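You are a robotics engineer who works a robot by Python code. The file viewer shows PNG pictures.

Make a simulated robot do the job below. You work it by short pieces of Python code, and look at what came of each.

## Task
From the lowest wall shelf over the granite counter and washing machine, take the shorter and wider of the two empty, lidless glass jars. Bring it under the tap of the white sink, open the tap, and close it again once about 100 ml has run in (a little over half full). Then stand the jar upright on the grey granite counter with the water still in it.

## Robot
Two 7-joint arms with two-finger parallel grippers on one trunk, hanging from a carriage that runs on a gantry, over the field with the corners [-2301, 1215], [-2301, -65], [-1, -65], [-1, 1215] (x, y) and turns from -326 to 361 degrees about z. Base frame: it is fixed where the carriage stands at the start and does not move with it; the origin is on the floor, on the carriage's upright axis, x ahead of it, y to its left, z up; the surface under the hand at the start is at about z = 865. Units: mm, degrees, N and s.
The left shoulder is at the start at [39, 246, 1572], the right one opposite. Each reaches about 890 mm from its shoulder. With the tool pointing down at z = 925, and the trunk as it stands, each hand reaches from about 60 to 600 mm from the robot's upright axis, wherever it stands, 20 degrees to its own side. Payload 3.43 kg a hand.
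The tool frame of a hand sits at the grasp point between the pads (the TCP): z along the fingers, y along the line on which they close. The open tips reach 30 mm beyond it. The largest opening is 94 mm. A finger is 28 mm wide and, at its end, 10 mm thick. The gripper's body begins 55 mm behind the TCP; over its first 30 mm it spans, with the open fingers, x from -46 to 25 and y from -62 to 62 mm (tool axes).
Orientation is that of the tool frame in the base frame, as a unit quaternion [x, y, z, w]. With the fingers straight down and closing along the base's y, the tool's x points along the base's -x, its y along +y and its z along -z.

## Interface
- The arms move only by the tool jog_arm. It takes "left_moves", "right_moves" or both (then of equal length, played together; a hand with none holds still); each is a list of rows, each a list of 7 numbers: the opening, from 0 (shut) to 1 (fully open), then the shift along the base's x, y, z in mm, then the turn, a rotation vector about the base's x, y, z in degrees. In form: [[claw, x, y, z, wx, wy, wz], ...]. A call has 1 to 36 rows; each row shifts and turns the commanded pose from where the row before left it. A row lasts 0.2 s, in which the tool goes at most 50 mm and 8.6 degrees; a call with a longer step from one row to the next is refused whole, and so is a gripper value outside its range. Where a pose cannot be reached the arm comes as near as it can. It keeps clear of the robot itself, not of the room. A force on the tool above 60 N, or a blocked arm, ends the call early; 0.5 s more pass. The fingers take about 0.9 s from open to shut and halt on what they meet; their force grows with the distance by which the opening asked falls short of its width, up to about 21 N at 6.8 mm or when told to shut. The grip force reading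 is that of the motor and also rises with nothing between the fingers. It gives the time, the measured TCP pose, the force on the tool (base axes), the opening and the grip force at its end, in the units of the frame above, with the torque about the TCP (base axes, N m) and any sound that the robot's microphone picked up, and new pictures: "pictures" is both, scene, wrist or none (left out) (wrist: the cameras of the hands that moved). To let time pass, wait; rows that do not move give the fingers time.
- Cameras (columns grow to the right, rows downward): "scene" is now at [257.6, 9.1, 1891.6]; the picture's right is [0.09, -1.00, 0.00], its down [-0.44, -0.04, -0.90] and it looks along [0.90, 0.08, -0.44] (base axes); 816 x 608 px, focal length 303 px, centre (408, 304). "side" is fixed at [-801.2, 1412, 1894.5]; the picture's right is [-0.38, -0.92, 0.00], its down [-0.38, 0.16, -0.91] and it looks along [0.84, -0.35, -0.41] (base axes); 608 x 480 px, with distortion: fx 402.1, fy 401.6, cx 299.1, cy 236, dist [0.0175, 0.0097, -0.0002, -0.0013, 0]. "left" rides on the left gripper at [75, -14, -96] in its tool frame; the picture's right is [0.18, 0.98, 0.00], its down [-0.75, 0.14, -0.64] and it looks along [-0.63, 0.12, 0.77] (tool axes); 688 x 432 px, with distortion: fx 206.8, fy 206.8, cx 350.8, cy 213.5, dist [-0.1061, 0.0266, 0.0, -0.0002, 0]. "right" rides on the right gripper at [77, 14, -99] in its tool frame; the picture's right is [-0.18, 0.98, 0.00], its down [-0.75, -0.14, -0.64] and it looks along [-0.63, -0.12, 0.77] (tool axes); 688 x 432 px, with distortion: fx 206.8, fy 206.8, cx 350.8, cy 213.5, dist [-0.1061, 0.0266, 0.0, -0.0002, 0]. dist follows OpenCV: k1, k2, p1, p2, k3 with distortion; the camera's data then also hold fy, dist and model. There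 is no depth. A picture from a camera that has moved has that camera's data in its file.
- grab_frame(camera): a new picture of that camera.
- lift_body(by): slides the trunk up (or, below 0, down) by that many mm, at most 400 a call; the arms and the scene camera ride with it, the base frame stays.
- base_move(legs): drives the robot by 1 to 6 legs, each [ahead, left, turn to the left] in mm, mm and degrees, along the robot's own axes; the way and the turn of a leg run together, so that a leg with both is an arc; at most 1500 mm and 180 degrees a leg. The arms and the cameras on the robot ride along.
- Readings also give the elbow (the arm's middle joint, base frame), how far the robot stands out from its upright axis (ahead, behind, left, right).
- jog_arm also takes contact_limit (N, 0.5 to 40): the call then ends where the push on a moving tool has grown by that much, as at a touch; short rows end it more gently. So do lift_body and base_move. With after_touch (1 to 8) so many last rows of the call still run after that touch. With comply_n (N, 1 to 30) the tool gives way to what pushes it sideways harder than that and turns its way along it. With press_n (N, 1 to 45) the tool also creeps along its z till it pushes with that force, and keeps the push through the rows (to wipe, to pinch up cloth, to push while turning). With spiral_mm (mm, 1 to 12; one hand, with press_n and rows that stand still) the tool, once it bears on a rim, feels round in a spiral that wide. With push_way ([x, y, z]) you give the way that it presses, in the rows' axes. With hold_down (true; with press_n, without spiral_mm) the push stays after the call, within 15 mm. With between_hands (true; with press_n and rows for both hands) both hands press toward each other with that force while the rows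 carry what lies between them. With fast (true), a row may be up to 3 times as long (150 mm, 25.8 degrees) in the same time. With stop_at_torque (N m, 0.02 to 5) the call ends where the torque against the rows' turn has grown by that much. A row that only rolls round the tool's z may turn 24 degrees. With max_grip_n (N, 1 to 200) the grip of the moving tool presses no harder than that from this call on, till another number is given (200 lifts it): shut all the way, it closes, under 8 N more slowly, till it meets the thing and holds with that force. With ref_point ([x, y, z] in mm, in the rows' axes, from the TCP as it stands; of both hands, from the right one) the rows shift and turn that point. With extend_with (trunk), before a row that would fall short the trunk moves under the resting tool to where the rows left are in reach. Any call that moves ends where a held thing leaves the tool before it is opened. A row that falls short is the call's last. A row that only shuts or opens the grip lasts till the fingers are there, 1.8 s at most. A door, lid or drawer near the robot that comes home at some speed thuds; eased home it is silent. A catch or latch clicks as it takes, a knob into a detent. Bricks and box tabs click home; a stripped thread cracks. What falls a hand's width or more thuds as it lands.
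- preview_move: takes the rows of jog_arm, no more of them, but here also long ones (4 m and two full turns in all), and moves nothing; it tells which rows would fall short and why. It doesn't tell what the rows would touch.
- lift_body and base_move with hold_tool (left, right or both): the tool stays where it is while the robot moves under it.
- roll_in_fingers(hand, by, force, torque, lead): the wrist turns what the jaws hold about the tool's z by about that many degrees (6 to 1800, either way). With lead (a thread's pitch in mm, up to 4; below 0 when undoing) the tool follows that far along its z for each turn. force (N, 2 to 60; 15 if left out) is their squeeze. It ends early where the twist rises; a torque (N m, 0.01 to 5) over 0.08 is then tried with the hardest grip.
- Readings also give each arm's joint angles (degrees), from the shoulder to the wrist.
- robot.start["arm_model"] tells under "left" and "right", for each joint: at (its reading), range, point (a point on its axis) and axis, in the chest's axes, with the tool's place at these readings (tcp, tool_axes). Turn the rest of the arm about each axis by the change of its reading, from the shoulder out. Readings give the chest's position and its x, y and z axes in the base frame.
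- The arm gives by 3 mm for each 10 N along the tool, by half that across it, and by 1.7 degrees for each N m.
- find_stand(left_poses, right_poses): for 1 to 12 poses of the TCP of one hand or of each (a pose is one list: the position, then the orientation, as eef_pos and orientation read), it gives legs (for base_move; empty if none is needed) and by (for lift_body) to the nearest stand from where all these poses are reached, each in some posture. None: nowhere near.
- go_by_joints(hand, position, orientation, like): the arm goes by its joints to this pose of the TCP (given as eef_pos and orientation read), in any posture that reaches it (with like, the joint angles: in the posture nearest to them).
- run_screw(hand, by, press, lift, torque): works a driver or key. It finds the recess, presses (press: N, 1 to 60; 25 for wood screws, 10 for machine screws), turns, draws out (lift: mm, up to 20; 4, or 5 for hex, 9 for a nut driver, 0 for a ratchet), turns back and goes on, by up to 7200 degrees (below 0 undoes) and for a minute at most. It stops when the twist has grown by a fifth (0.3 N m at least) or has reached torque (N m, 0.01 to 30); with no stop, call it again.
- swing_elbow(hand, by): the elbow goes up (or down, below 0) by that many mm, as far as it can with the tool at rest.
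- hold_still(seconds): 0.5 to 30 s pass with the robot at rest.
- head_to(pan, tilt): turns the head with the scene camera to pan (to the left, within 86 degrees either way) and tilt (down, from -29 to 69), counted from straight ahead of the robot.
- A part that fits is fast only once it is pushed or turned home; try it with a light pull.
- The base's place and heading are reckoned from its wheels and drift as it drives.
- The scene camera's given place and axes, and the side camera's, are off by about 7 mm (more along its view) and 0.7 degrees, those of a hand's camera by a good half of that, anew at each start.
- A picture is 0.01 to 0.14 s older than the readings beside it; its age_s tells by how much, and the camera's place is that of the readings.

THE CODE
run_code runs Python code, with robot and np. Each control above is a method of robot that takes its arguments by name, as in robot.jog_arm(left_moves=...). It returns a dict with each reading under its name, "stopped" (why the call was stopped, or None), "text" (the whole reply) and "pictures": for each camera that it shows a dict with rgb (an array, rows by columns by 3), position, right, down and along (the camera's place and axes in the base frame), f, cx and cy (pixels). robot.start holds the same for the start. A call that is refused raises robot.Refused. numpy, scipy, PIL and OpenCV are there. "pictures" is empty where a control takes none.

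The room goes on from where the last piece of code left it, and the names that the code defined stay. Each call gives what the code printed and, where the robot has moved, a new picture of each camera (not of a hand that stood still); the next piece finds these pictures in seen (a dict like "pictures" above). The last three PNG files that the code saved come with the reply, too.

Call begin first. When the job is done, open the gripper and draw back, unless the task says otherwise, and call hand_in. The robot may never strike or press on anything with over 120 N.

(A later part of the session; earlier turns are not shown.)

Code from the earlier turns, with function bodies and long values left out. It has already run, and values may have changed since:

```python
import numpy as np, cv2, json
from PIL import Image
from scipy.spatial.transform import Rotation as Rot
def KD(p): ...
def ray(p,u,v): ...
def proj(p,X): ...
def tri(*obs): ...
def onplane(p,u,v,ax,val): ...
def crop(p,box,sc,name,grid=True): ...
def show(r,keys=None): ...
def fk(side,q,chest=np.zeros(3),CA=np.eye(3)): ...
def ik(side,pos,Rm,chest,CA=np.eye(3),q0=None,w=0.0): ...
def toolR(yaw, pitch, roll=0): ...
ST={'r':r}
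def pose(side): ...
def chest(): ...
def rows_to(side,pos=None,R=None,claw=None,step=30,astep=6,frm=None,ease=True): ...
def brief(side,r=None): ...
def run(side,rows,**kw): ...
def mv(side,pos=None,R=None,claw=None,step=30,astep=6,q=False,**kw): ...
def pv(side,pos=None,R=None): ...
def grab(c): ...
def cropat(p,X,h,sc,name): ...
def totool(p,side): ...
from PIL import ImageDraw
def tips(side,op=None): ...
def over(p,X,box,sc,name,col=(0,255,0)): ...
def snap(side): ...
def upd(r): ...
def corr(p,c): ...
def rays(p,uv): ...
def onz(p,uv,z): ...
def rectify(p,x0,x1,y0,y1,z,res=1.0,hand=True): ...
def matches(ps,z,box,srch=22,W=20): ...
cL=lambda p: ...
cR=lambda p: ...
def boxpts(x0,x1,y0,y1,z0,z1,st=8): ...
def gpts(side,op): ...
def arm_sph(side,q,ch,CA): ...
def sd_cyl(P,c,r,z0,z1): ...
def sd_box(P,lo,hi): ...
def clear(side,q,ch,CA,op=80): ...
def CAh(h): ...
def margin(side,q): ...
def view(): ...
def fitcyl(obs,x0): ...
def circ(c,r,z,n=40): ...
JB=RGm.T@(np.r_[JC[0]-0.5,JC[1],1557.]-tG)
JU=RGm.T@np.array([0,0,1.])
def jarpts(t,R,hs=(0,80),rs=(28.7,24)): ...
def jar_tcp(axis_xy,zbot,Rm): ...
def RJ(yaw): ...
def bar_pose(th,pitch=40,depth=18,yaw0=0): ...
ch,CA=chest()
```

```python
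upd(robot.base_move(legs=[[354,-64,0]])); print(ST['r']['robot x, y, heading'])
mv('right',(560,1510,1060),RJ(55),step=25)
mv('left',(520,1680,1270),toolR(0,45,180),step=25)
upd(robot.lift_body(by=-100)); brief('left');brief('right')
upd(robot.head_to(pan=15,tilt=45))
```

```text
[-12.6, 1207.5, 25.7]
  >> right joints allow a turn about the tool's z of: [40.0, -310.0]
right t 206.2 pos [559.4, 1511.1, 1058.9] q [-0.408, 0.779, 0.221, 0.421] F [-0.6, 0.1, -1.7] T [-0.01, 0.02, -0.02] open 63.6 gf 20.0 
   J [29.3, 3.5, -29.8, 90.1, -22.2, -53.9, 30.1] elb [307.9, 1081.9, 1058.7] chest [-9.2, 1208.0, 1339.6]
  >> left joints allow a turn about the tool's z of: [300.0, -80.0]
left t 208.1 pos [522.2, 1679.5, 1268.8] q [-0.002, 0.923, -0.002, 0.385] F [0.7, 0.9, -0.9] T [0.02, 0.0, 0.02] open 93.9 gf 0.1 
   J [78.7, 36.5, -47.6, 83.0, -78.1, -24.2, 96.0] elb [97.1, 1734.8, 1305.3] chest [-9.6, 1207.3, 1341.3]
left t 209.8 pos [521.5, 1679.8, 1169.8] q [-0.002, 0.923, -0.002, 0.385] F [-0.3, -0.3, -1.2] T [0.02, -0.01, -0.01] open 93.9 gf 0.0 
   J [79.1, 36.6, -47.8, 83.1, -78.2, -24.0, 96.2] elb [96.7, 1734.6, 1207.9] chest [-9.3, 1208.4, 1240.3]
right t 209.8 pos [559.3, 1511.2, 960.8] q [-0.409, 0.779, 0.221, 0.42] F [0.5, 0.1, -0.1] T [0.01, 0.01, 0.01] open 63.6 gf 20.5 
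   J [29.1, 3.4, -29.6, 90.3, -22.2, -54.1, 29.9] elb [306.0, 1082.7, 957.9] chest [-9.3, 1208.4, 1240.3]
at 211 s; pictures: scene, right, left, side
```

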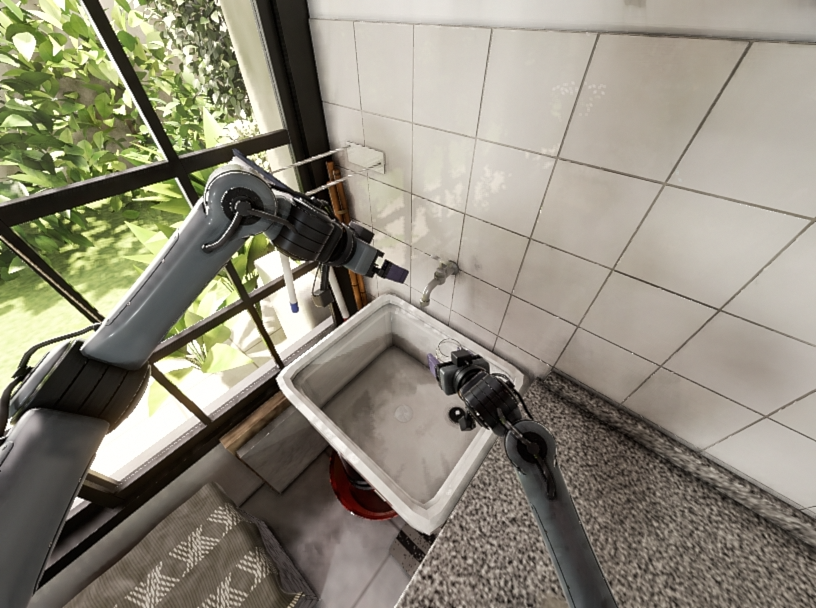

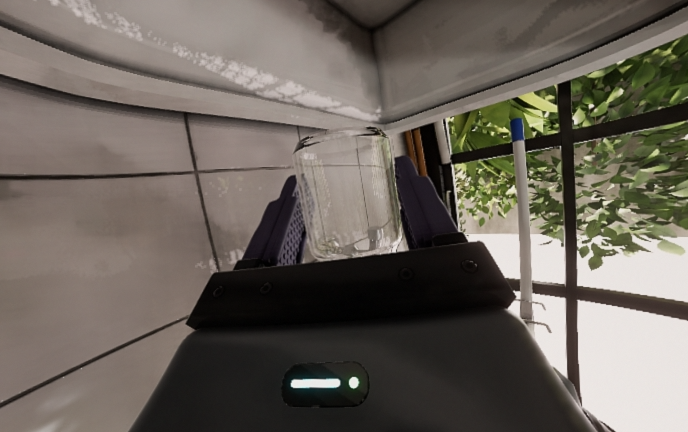

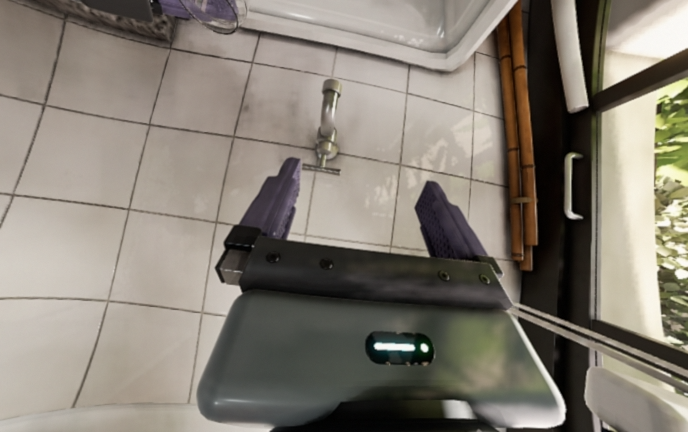

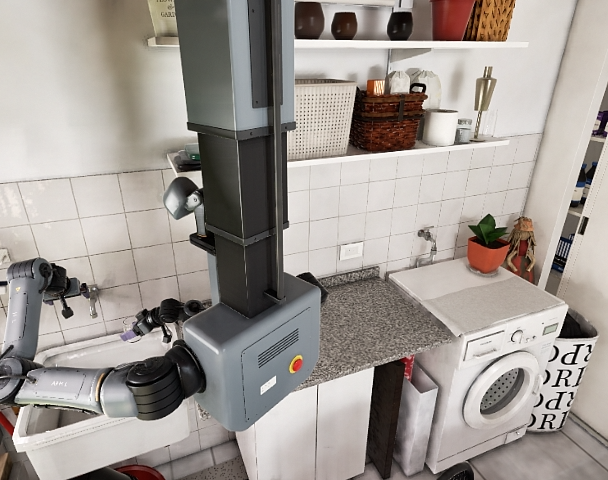

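```python
def lview():
    upd(robot.hold_still(seconds=0.5)); return cL(grab('left'))
W1=lview()
mv('left',(630,1560,1165),toolR(42,48,180),step=20); W2=lview()
mv('left',(625,1642,1150),toolR(0,48,180),step=20); W3=lview()
for p,n in zip((W1,W2,W3),'abc'):
    u,v=proj(p,(660,1640,1060)).astype(int); over(p,[(686.9,1612.8,1101),(685.4,1668.6,1101.4),(628.7,1639.3,1016.3),(742.3,1628,1050.1)],(u-70,v-75,u+70,v+65),7,n+'.png')
```

```text
>> left joints allow a turn about the tool's z of: [350.0, -200.0]
left t 214.3 pos [629.7, 1558.9, 1164.5] q [-0.335, 0.871, 0.13, 0.335] F [-0.8, 0.0, -0.8] T [0.01, 0.0, -0.03] open 93.9 gf 0.1 
   J [101.7, -3.0, -82.2, 41.5, -80.8, -33.9, 144.8] elb [238.0, 1544.8, 1309.7] chest [-10.0, 1207.7, 1237.6]
  >> left joints allow a turn about the tool's z of: [310.0, -260.0]
left t 217.0 pos [626.4, 1643.2, 1149.9] q [0.002, 0.933, 0.002, 0.36] F [0.8, -0.1, -0.4] T [0.01, 0.02, -0.01] open 93.9 gf 0.0 
   J [97.2, 21.3, -81.1, 56.9, -61.7, -7.7, 97.3] elb [172.7, 1671.5, 1286.2] chest [-8.4, 1208.1, 1239.3]
at 218 s; pictures: scene, left, side, a.png, b.png, c.png
```

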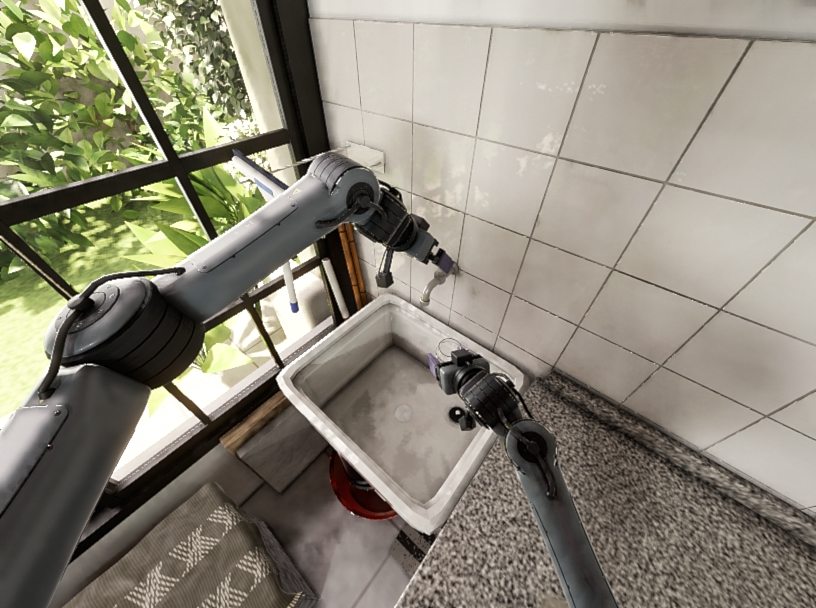

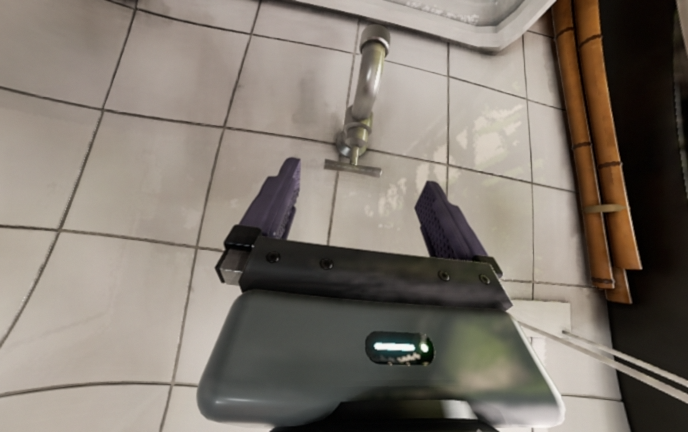

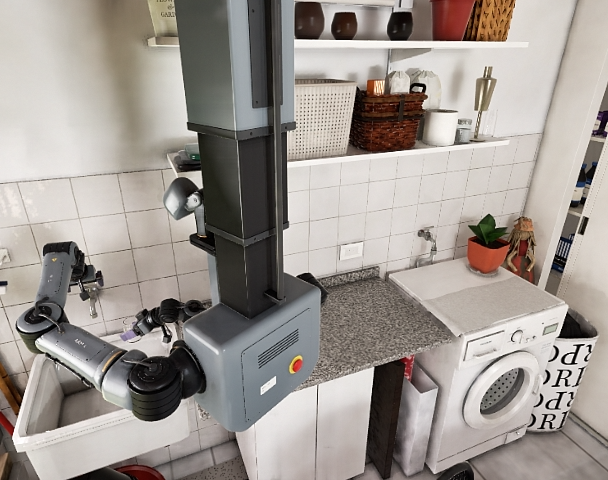

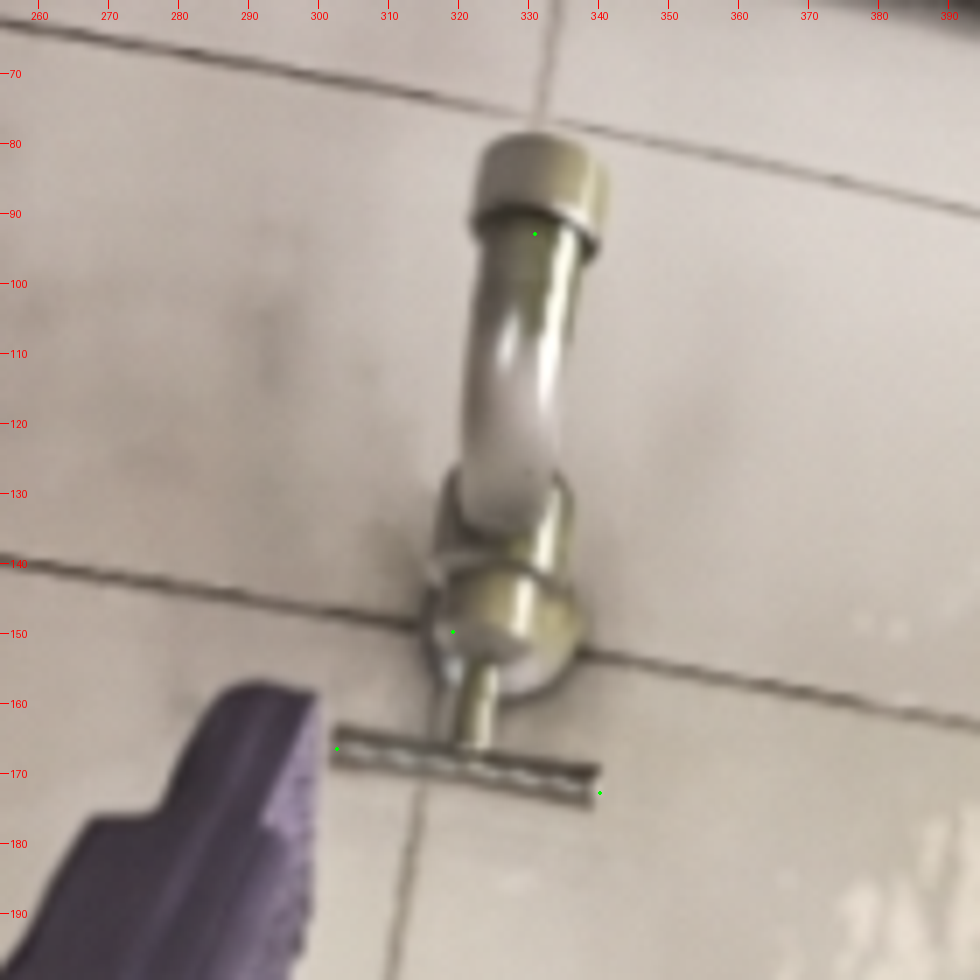

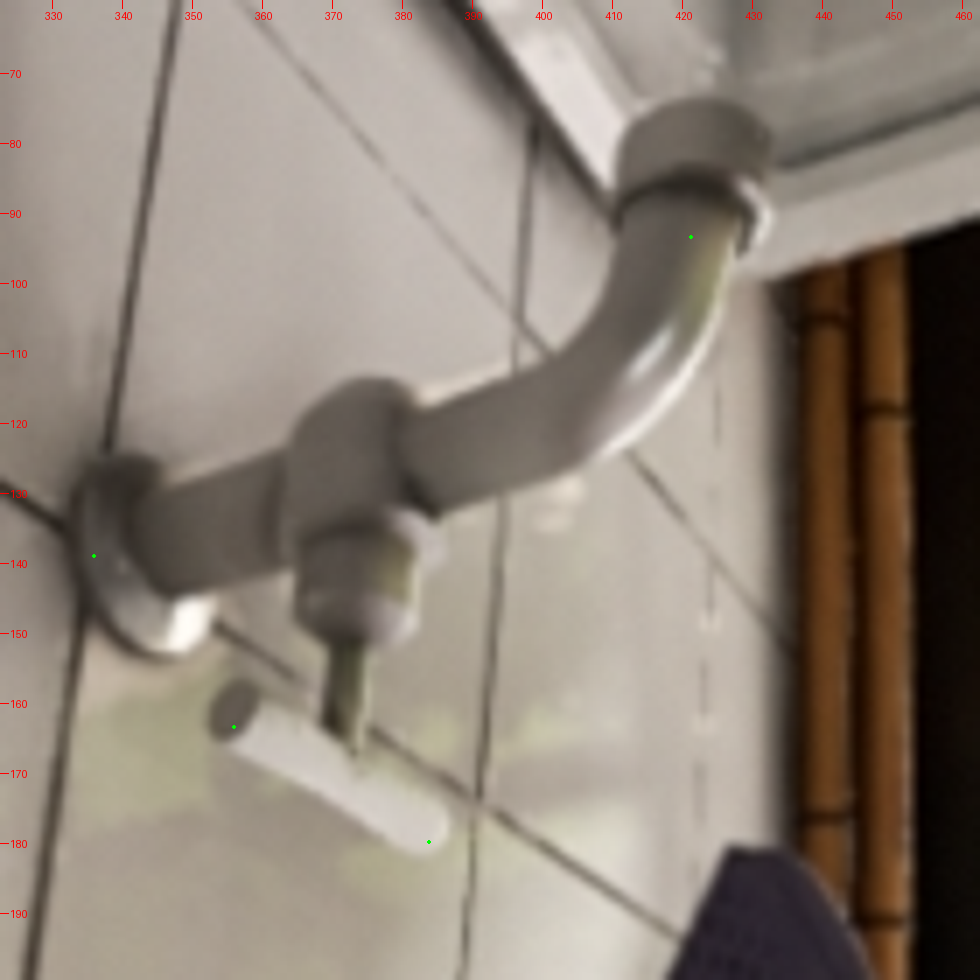

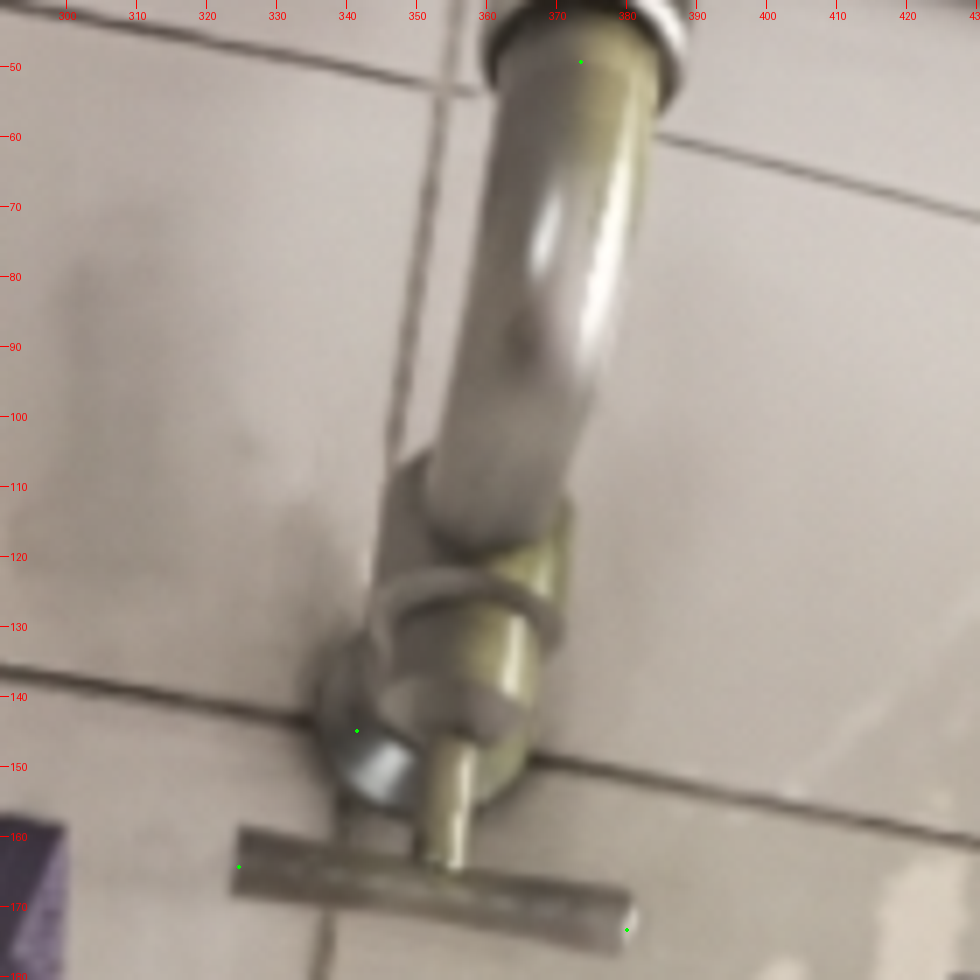

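```python
e1=tri((W1,302.2,166),(W2,355.8,161),(W3,324,163.7)); e2=tri((W1,339.8,172),(W2,383,177.5),(W3,380.5,172.3))
oc=tri((W1,331,93),(W2,421,91),(W3,373.7,48.5)); print(e1,e2,oc)
BAR=(e1[0]+e2[0])/2; d=e2[0]-e1[0]; yaw0=np.degrees(np.arctan2(-d[0],d[1])); print(BAR,np.linalg.norm(d),yaw0)
print('collar bottom',tri((W1,332.3,84),(W2,422,79.5)))
OUT=np.array([oc[0][0],oc[0][1],1002.])
def turn_rows(claw,dth,n,t=None):
    t=pose('left')[0] if t is None else t; rows=[]; v=t-BAR
    for k in range(n):
        v2=Rot.from_euler('z',dth/n,degrees=True).apply(v); rows.append([claw,*(v2-v).tolist(),0,0,dth/n]); v=v2
    return rows
for pitch in (35,45,55):
    p,Rm=bar_pose(0,pitch,15,yaw0)
    rows=rows_to('left',p,Rm,step=40,astep=8,ease=False); n0=len(rows); rows+=turn_rows(1,100,20,p)
    print(pitch,n0,robot.preview_move(left_moves=rows)['text'])
```

```text
(array([ 686.9, 1611.9, 1099.9]), [0.6, 1.2, 0.6]) (array([ 686.7, 1668.3, 1099.4]), [0.8, 1.0, 0.9]) (array([ 629.3, 1639.1, 1014.7]), [1.1, 1.2, 0.4])
[ 686.8  1640.1  1099.65] 56.40257086339225 0.20317567146631232
collar bottom (array([ 628.6, 1638. , 1001.2]), [1.9, 1.9])
35 2 left hand would fall short: row 17, 18, 19, 20, 21, 22 (row 17: the arm is stretched; short by 2.0 mm and 5.0 degrees; no clear posture reaches the last pose from here; with extend_with the robot looks for a place from which the rows are in reach)
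45 2 left hand would fall short: row 16, 17, 18, 19, 20, 21, 22 (row 16: the arm is stretched; short by 2.0 mm and 4.0 degrees; no clear posture reaches the last pose from here; with extend_with the robot looks for a place from which the rows are in reach)
55 2 left hand would fall short: row 14, 15, 16, 17, 18, 19, 20, 21, 22 (row 14: the arm is stretched; short by 2.0 mm and 4.0 degrees; no clear posture reaches the last pose from here; with extend_with the robot looks for a place from which the rows are in reach)
at 218 s; pictures: scene, side
```

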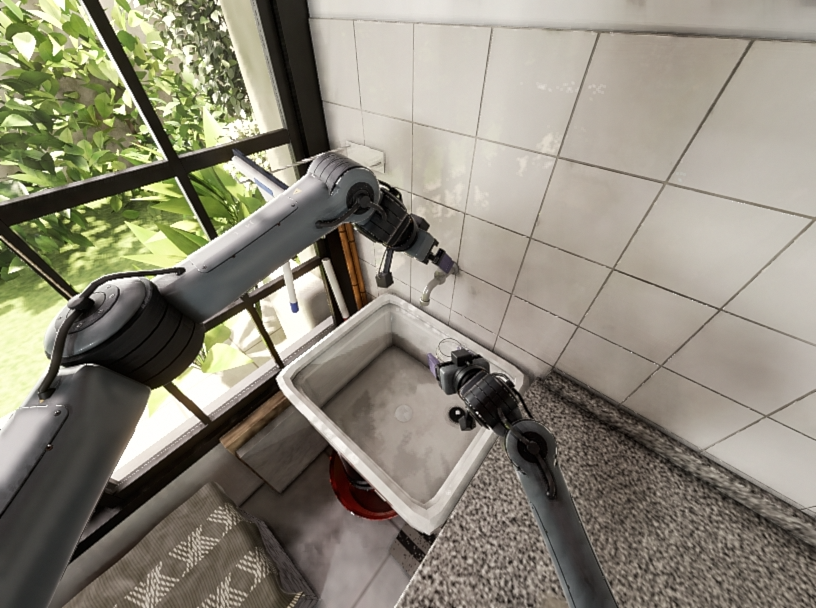

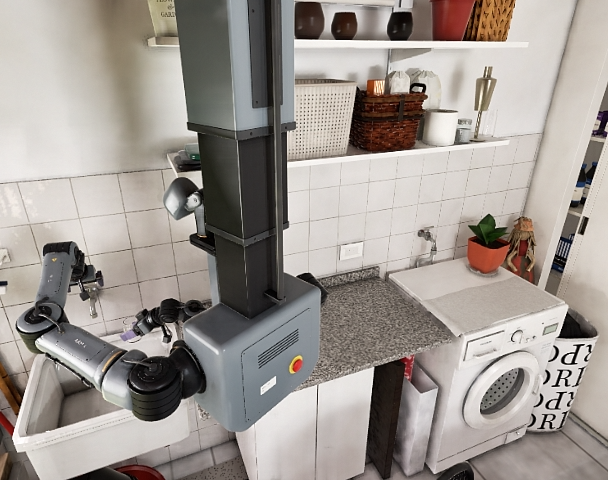

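```python
mv('left',(560,1690,1130),toolR(-20,58,180),step=20)
Rm=RJ(55); tj=jar_tcp(OUT[:2],878,Rm); print(tj)
pv('right',tj,Rm)
mv('right',(590,1580,tj[2]),Rm,step=15)
mv('right',tj,Rm,step=10,contact_limit=5)
W4=lview(); S11=grab('scene'); t,R=pose('right'); print('jar bottom',t+R@JB,'axis',R@JU)
line=np.array([[OUT[0],OUT[1],z] for z in range(880,1020,10)])
u,v=proj(W4,(629,1639,965)).astype(int); over(W4,np.r_[jarpts(t,R),line],(u-90,max(v-90,0),u+90,v+90),5,'a.png')
u,v=proj(S11,(629,1639,965)).astype(int); over(S11,np.r_[jarpts(t,R)[40::3],line],(u-45,v-45,u+45,v+45),10,'b.png')
```

```text
>> left joints allow a turn about the tool's z of: [280.0, -110.0]
left t 219.4 pos [558.5, 1692.0, 1131.6] q [0.167, 0.947, -0.05, 0.271] F [-0.2, 0.9, 0.2] T [-0.02, 0.02, 0.0] open 93.9 gf 0.1 
   J [99.7, 26.2, -84.4, 50.9, -72.9, 11.5, 72.6] elb [149.5, 1691.4, 1296.6] chest [-8.4, 1208.0, 1239.3]
[ 626.00266197 1633.5261717   922.4       ]
every row is in reach
  >> right joints allow a turn about the tool's z of: [50.0, -310.0]
right t 221.7 pos [589.5, 1579.6, 922.2] q [-0.409, 0.779, 0.221, 0.42] F [0.4, 1.2, -1.1] T [-0.03, 0.05, 0.0] open 63.6 gf 19.8 
   J [38.6, -3.1, -35.1, 67.6, -13.6, -43.1, 25.7] elb [325.2, 1135.0, 992.1] chest [-8.4, 1207.9, 1239.3]
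  >> right joints allow a turn about the tool's z of: [50.0, -310.0]
right t 224.9 pos [627.3, 1631.4, 923.2] q [-0.404, 0.781, 0.223, 0.42] F [0.5, 0.8, -0.3] T [0.01, 0.0, 0.02] open 63.6 gf 20.5 
   J [51.4, -11.8, -33.9, 41.5, -11.5, -32.6, 23.6] elb [341.7, 1198.9, 1052.8] chest [-8.4, 1207.8, 1239.3]
jar bottom [ 630.40366032 1637.14084211  878.90732015] axis [ 0.00505215 -0.00417243  0.99997853]
at 225 s; pictures: scene, right, left, side, a.png, b.png
```

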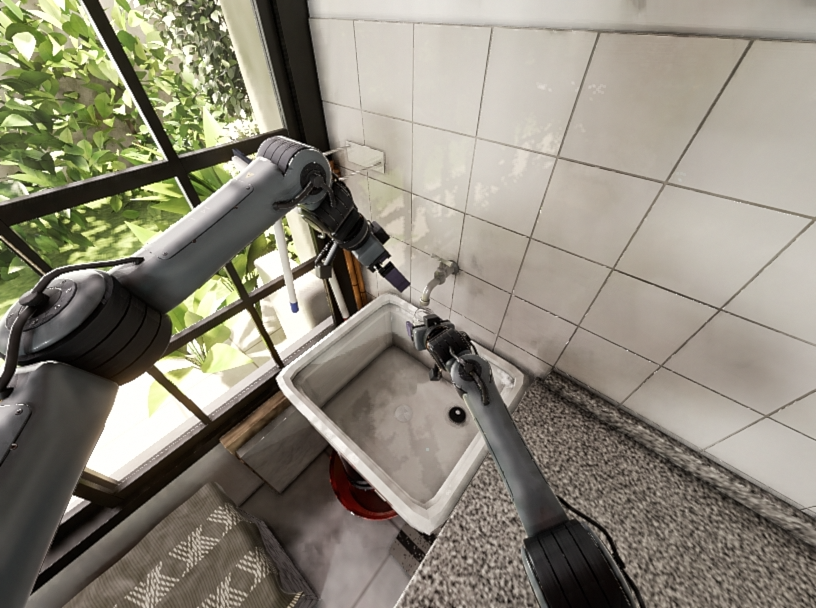

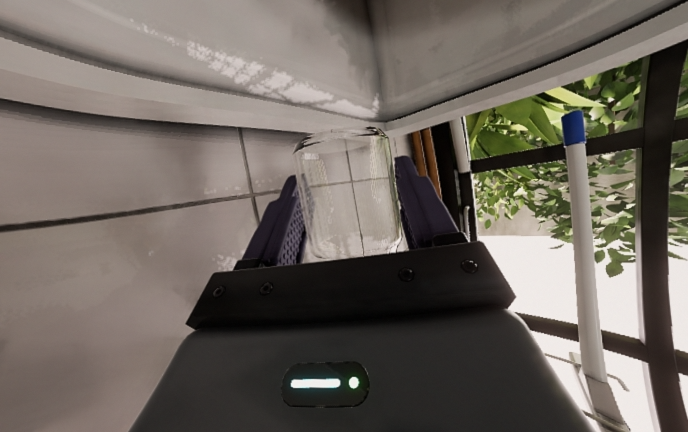

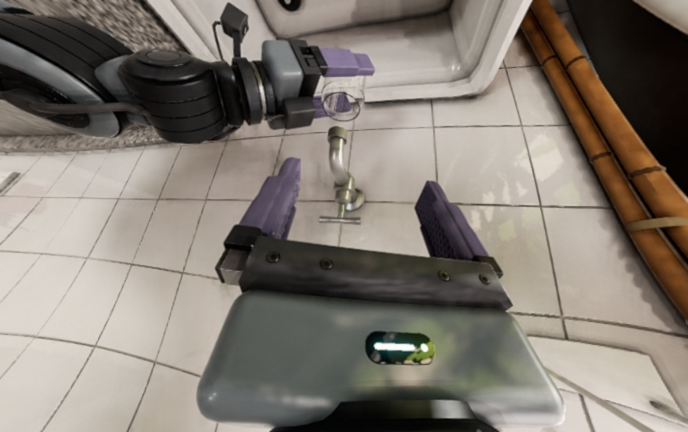

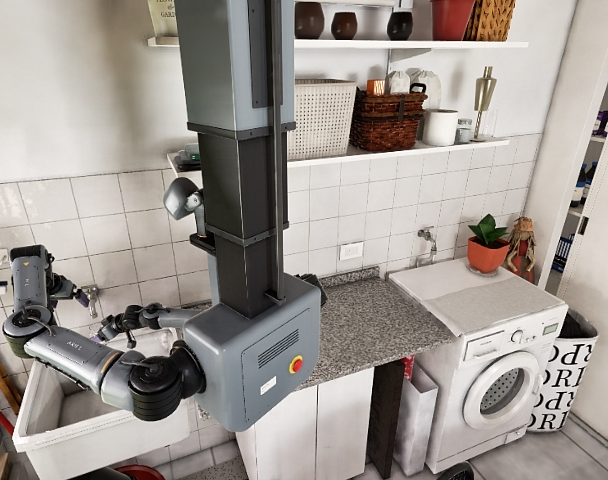

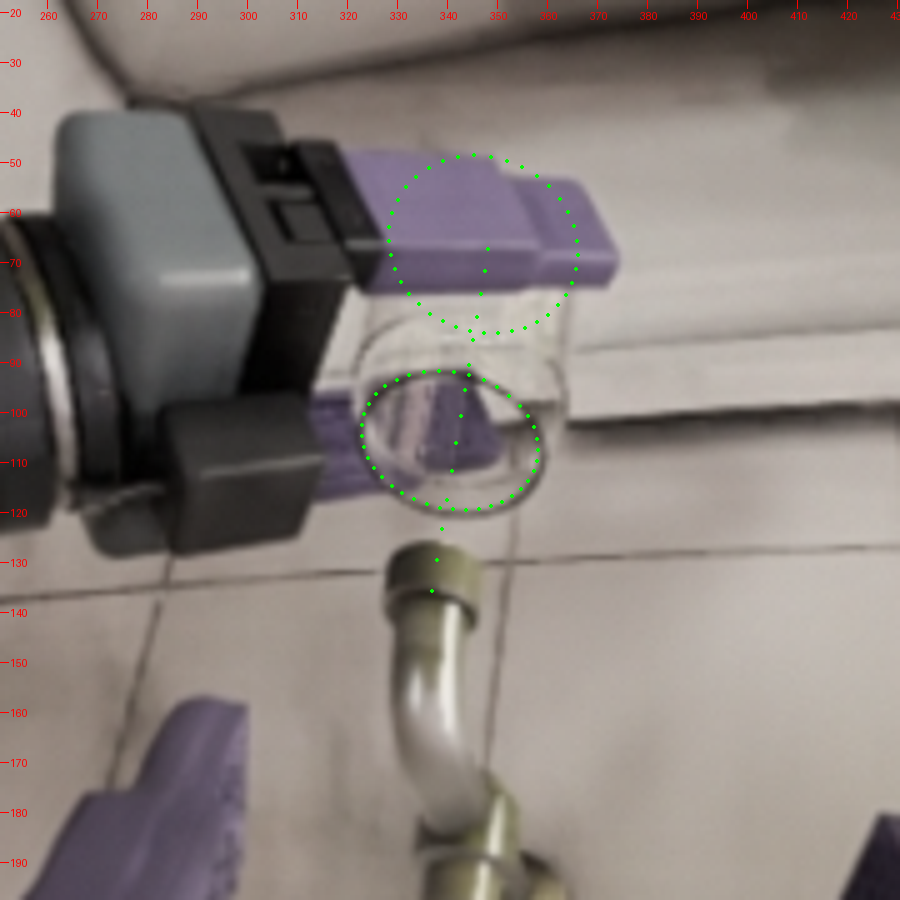

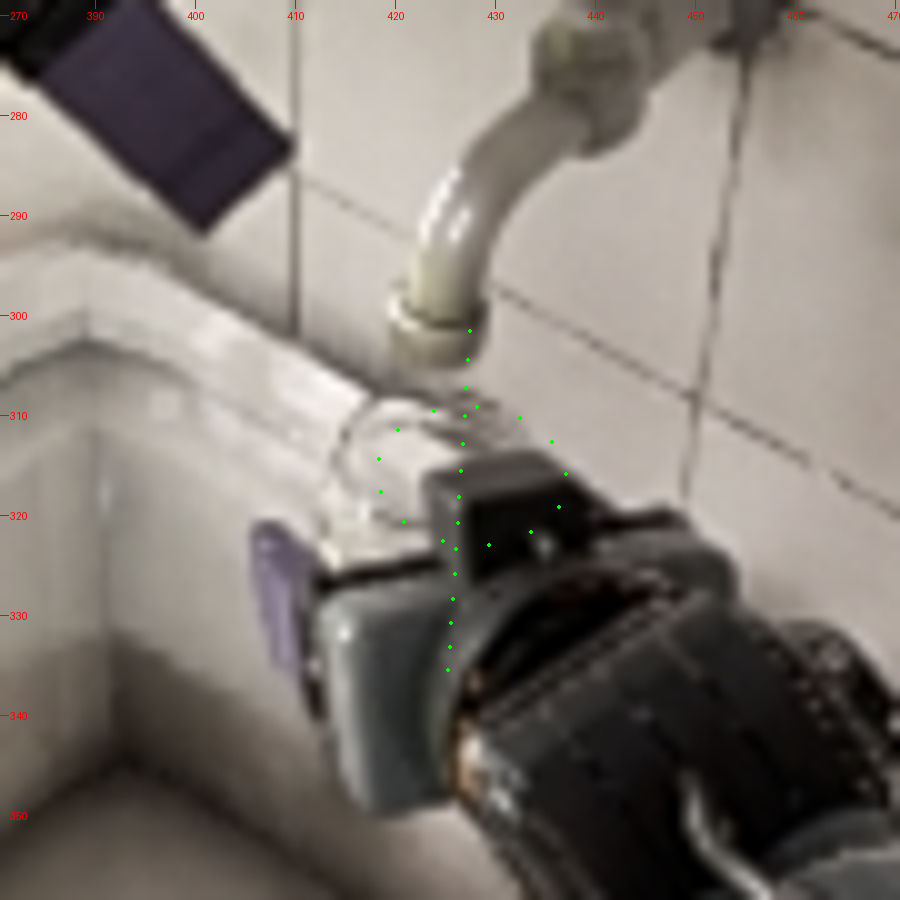

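```python
p,RB=bar_pose(0,45,14,0.2)
mv('left',p-RB[:,2]*50,RB,claw=0.85,step=15)
mv('left',p,RB,step=7,contact_limit=4)
Fe=[]
for k in range(4):
    r=upd(robot.hold_still(seconds=20)); Fe.append(r['right_mean force']); print(r['right_mean force'],r['left_mean force'],r['right_wrist_torque'])
W5=cL(grab('left')); E0=grab('right')
over(W5,np.r_[[e1[0],e2[0]],tips('left')],(260,100,460,260),6,'a.png')
crop(E0,(270,110,430,280),6,'b.png')
```

```text
>> left joints allow a turn about the tool's z of: [310.0, -240.0]
left t 227.7 pos [643.4, 1639.7, 1145.4] q [-0.002, 0.924, 0.001, 0.383] F [0.0, 0.1, 0.3] T [-0.02, 0.0, 0.0] open 80.0 gf 0.0 
   J [95.5, 20.3, -81.1, 55.8, -57.2, -8.8, 96.4] elb [177.3, 1665.1, 1276.8] chest [-10.3, 1207.1, 1239.3]
  >> left joints allow a turn about the tool's z of: [310.0, -230.0]
left t 230.4 pos [675.4, 1637.0, 1107.4] q [-0.001, 0.924, 0.001, 0.383] F [-0.6, 0.2, 0.4] T [-0.01, 0.02, 0.0] open 80.0 gf 0.1 
   J [93.2, 13.0, -83.1, 42.8, -52.4, -5.8, 91.0] elb [203.3, 1634.4, 1263.9] chest [-10.3, 1207.1, 1239.3]
[-0.02, -0.04, -0.96] [0.05, -0.04, 0.05] [0.01, 0.02, 0.03]
[0.07, 0.04, -1.01] [-0.04, -0.04, 0.07] [-0.02, 0.0, 0.02]
[0.02, 0.07, -1.03] [-0.01, 0.01, -0.01] [0.02, 0.01, 0.04]
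[-0.06, -0.03, -0.96] [0.03, -0.02, -0.05] [0.02, 0.01, -0.01]
at 310 s; pictures: scene, left, side, a.png, b.png
```

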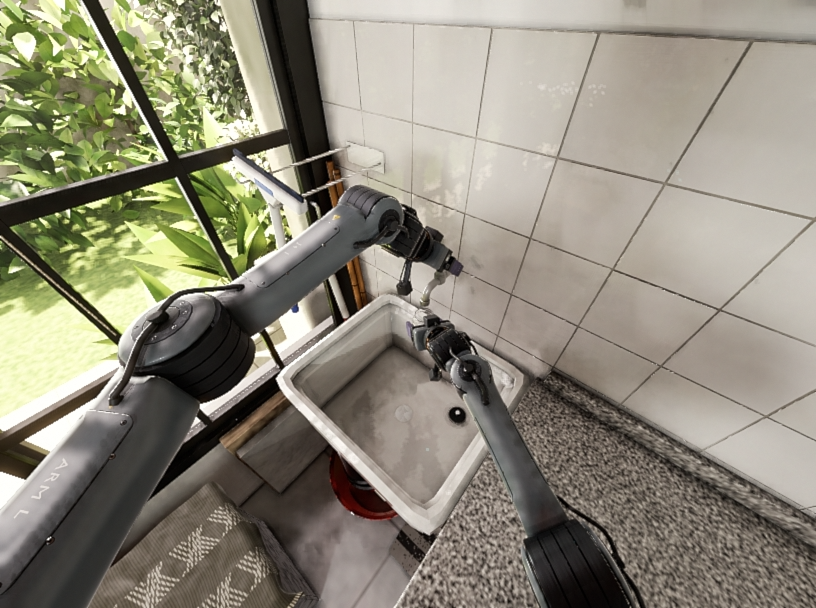

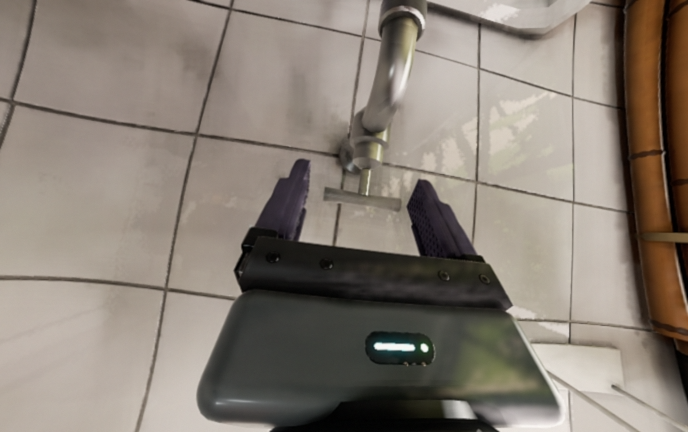

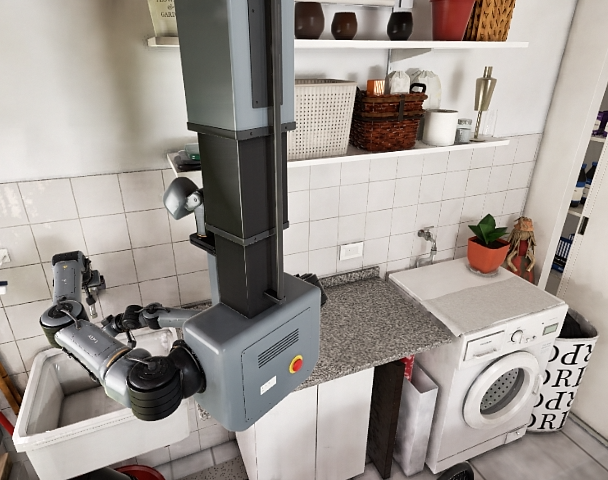

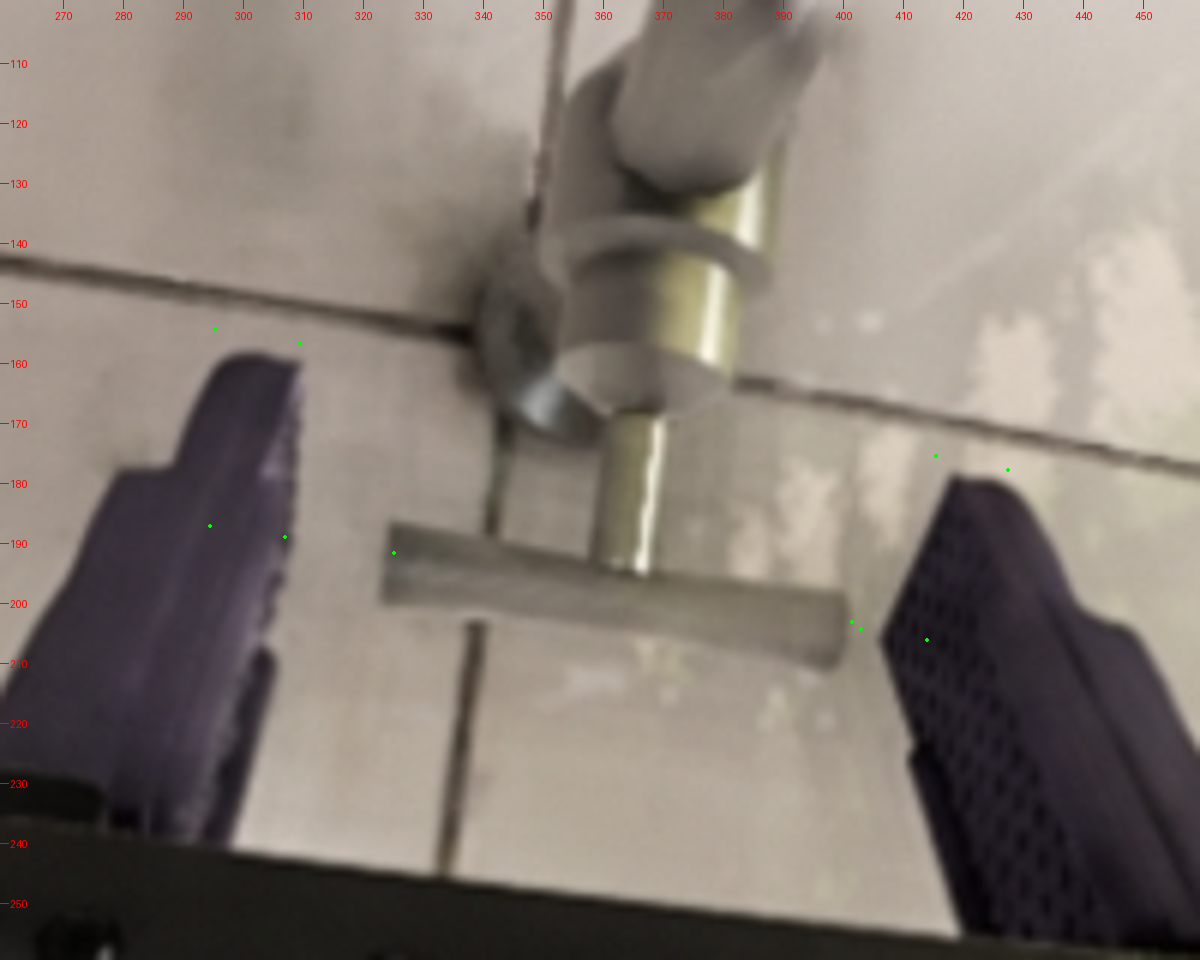

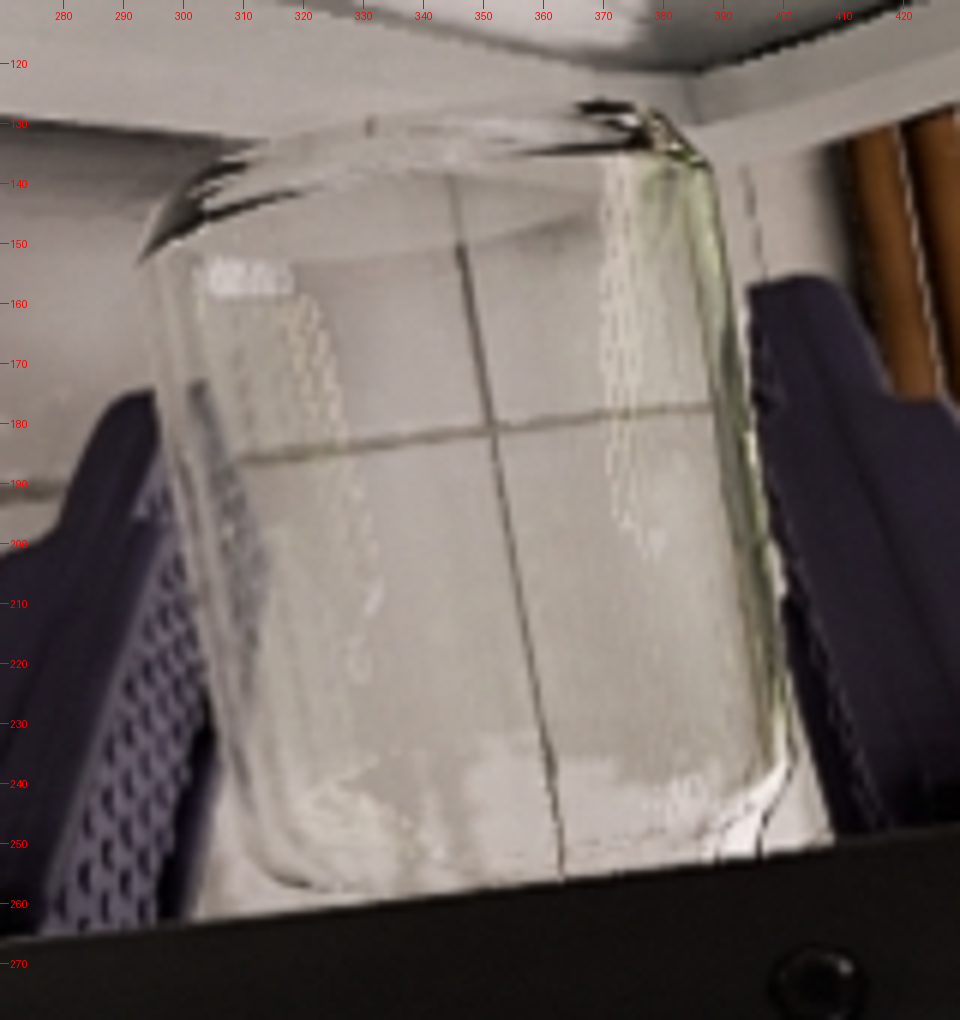

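```python
run('left',[[0.85,1,1.8,1.5,0,0,0],[0.85,0,0,0,0,0,0]])
r=run('left',[[c,0,0,0,0,0,0] for c in (0.72,0.66,0.62,0.58,0.54,0.5,0.4,0,0)]); brief('left')
r=upd(robot.hold_still(seconds=3)); print(r['left_mean force'],r['left_wrist_torque'],r['right_mean force']); brief('left')
W6=cL(grab('left')); crop(W6,(260,100,460,260),6,'a.png')
```

```text
>> left joints allow a turn about the tool's z of: [310.0, -230.0]
  >> left joints allow a turn about the tool's z of: [310.0, -230.0]
left t 313.6 pos [676.8, 1638.8, 1109.1] q [0.0, 0.924, -0.001, 0.383] F [0.6, -3.1, -0.3] T [0.14, -0.01, 0.14] open 55.8 gf 21.4 
   J [93.4, 12.6, -83.1, 41.8, -52.4, -5.2, 90.4] elb [206.5, 1633.0, 1264.2] chest [-10.1, 1206.7, 1239.3]
[1.24, -3.59, 0.4] [0.05, 0.05, 0.07] [-0.01, 0.21, -1.04]
left t 316.6 pos [676.8, 1638.8, 1109.1] q [0.0, 0.924, -0.001, 0.383] F [1.5, -4.1, 0.5] T [0.05, 0.05, 0.07] open 55.8 gf 21.3 
   J [93.4, 12.6, -83.1, 41.8, -52.4, -5.2, 90.4] elb [206.5, 1633.0, 1264.2] chest [-10.1, 1206.7, 1239.3]
at 317 s; pictures: scene, left, side, a.png
```

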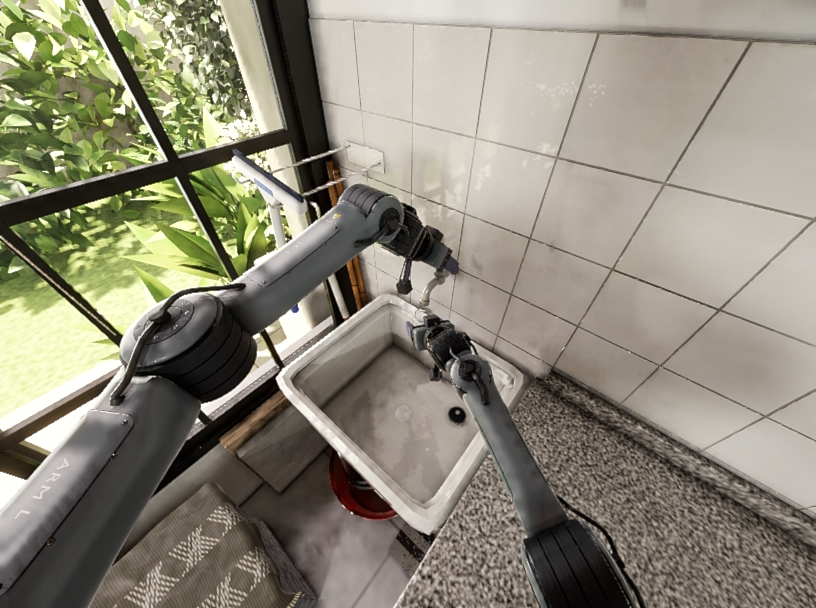

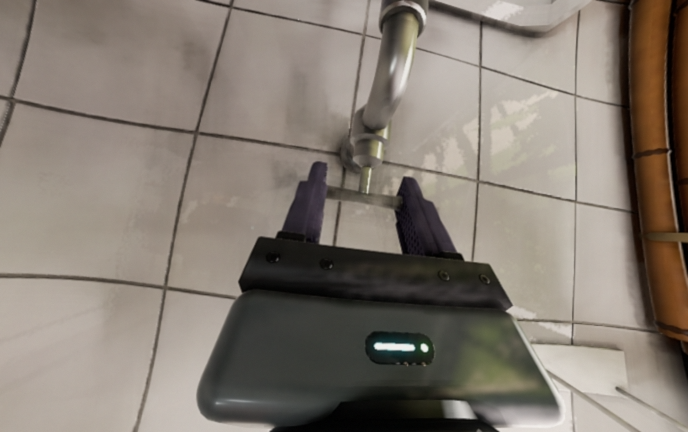

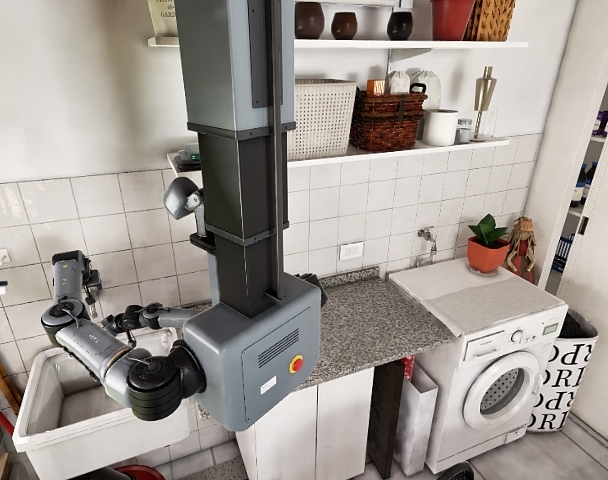

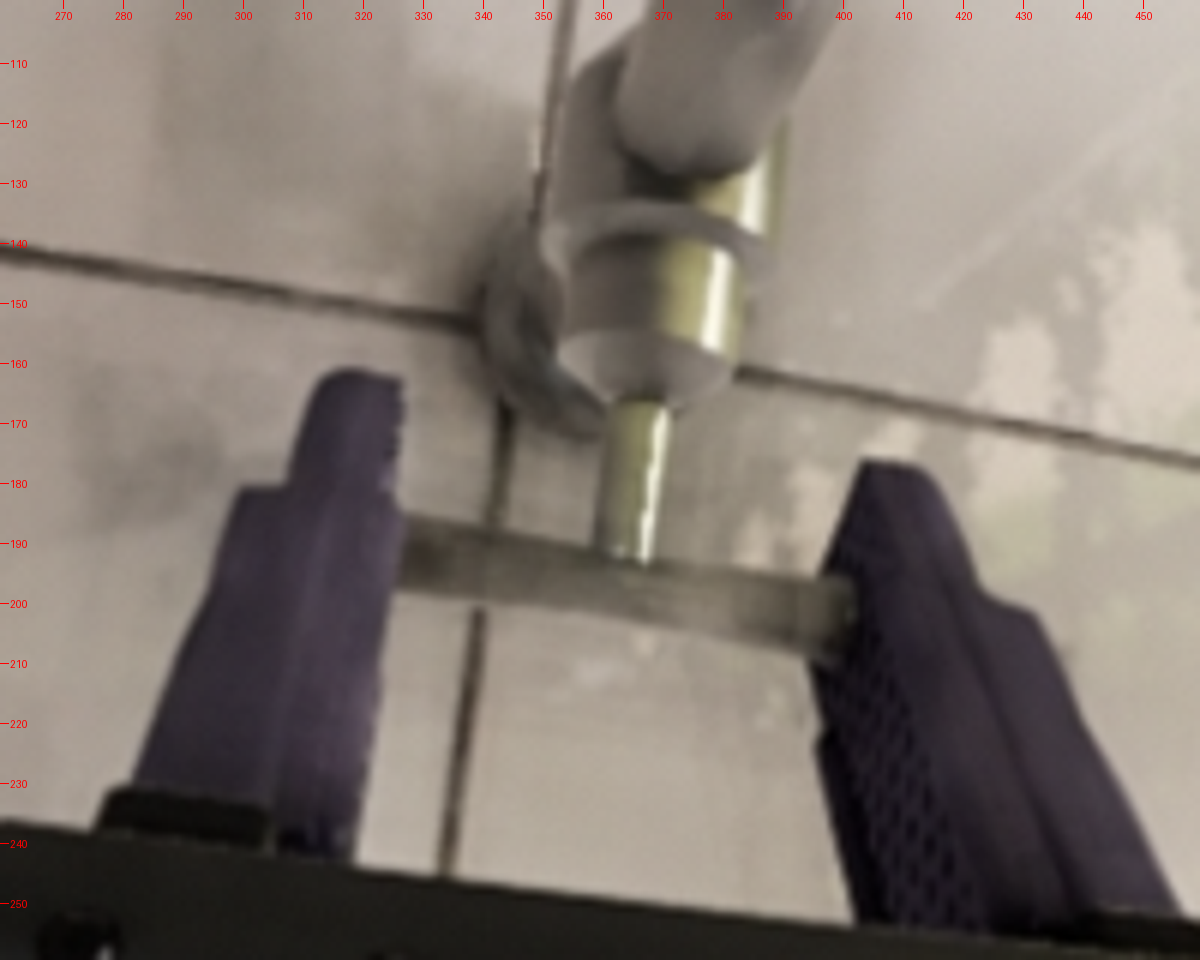

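```python
run('left',[[0,0.1,-0.6,0,0,0,0],[0,0,0,0,0,0,0]])
TH={'th':0.0,'v':np.array([-10.0,0,0])}
def trows(dth,n):
    rows=[];v=TH['v']
    for k in range(n):
        v2=Rot.from_euler('z',dth/n,degrees=True).apply(v); rows.append([0,*(v2-v).tolist(),0,0,dth/n]); v=v2
    return rows,v
def lyaw():
    t,R=pose('left'); return np.degrees(np.arctan2(-R[0,1]*np.sign(R[1,1]),abs(R[1,1])))
def turn(dth,n=None,**kw):
    n=n or max(1,int(np.ceil(abs(dth)/3))); rows,v=trows(dth,n); r=robot.jog_arm(left_moves=rows,**kw); ST['r']=r
    TH['v']=v; TH['th']+=dth
    ex=[l for l in r['text'].split('\n') if not l.startswith(('time_s','left_','right_','trunk travel','robot x','stands out','chest ','head pan','left joints allow'))]
    print('t',r['time_s'],'cmd',round(TH['th'],1),'yaw',round(lyaw(),1),'F',r['left_contact_force'],'T',r['left_wrist_torque'],'op',r['left_opening'],'RFz',r['right_contact_force'][2],ex)
    return r
def jarview(name,p=None,ticks=True):
    p=p or grab('right'); t,R=pose('right')
    box=(270,110,430,280);sc=5
    crop(p,box,sc,name); im=Image.open(name); d=ImageDraw.Draw(im); pc=cR(p)
    if ticks:
        b=t+R@JB;u=R@JU; f=pc['position']-b; f-=u*(f@u); f/=np.linalg.norm(f)
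        for h in range(0,80,10):
            uu,vv=proj(pc,b+u*h+f*28); x=(uu-box[0]+.5)*sc;y=(vv-box[1]+.5)*sc; d.line([(x-6,y),(x+6,y)],fill=(0,200,0)); d.text((x+8,y-5),str(h),fill=(0,160,0))
    im.save(name); return p
turn(6,3)
E1=jarview('a.png'); crop(grab('left'),(300,0,460,230),4,'b.png')
```

```text
>> left joints allow a turn about the tool's z of: [310.0, -230.0]
t 318.0 cmd 6.0 yaw 5.0 F [2.1, -2.5, -0.1] T [0.05, -0.04, -0.4] op 55.8 RFz -0.7 []
at 318 s; pictures: scene, left, side, a.png, b.png
```

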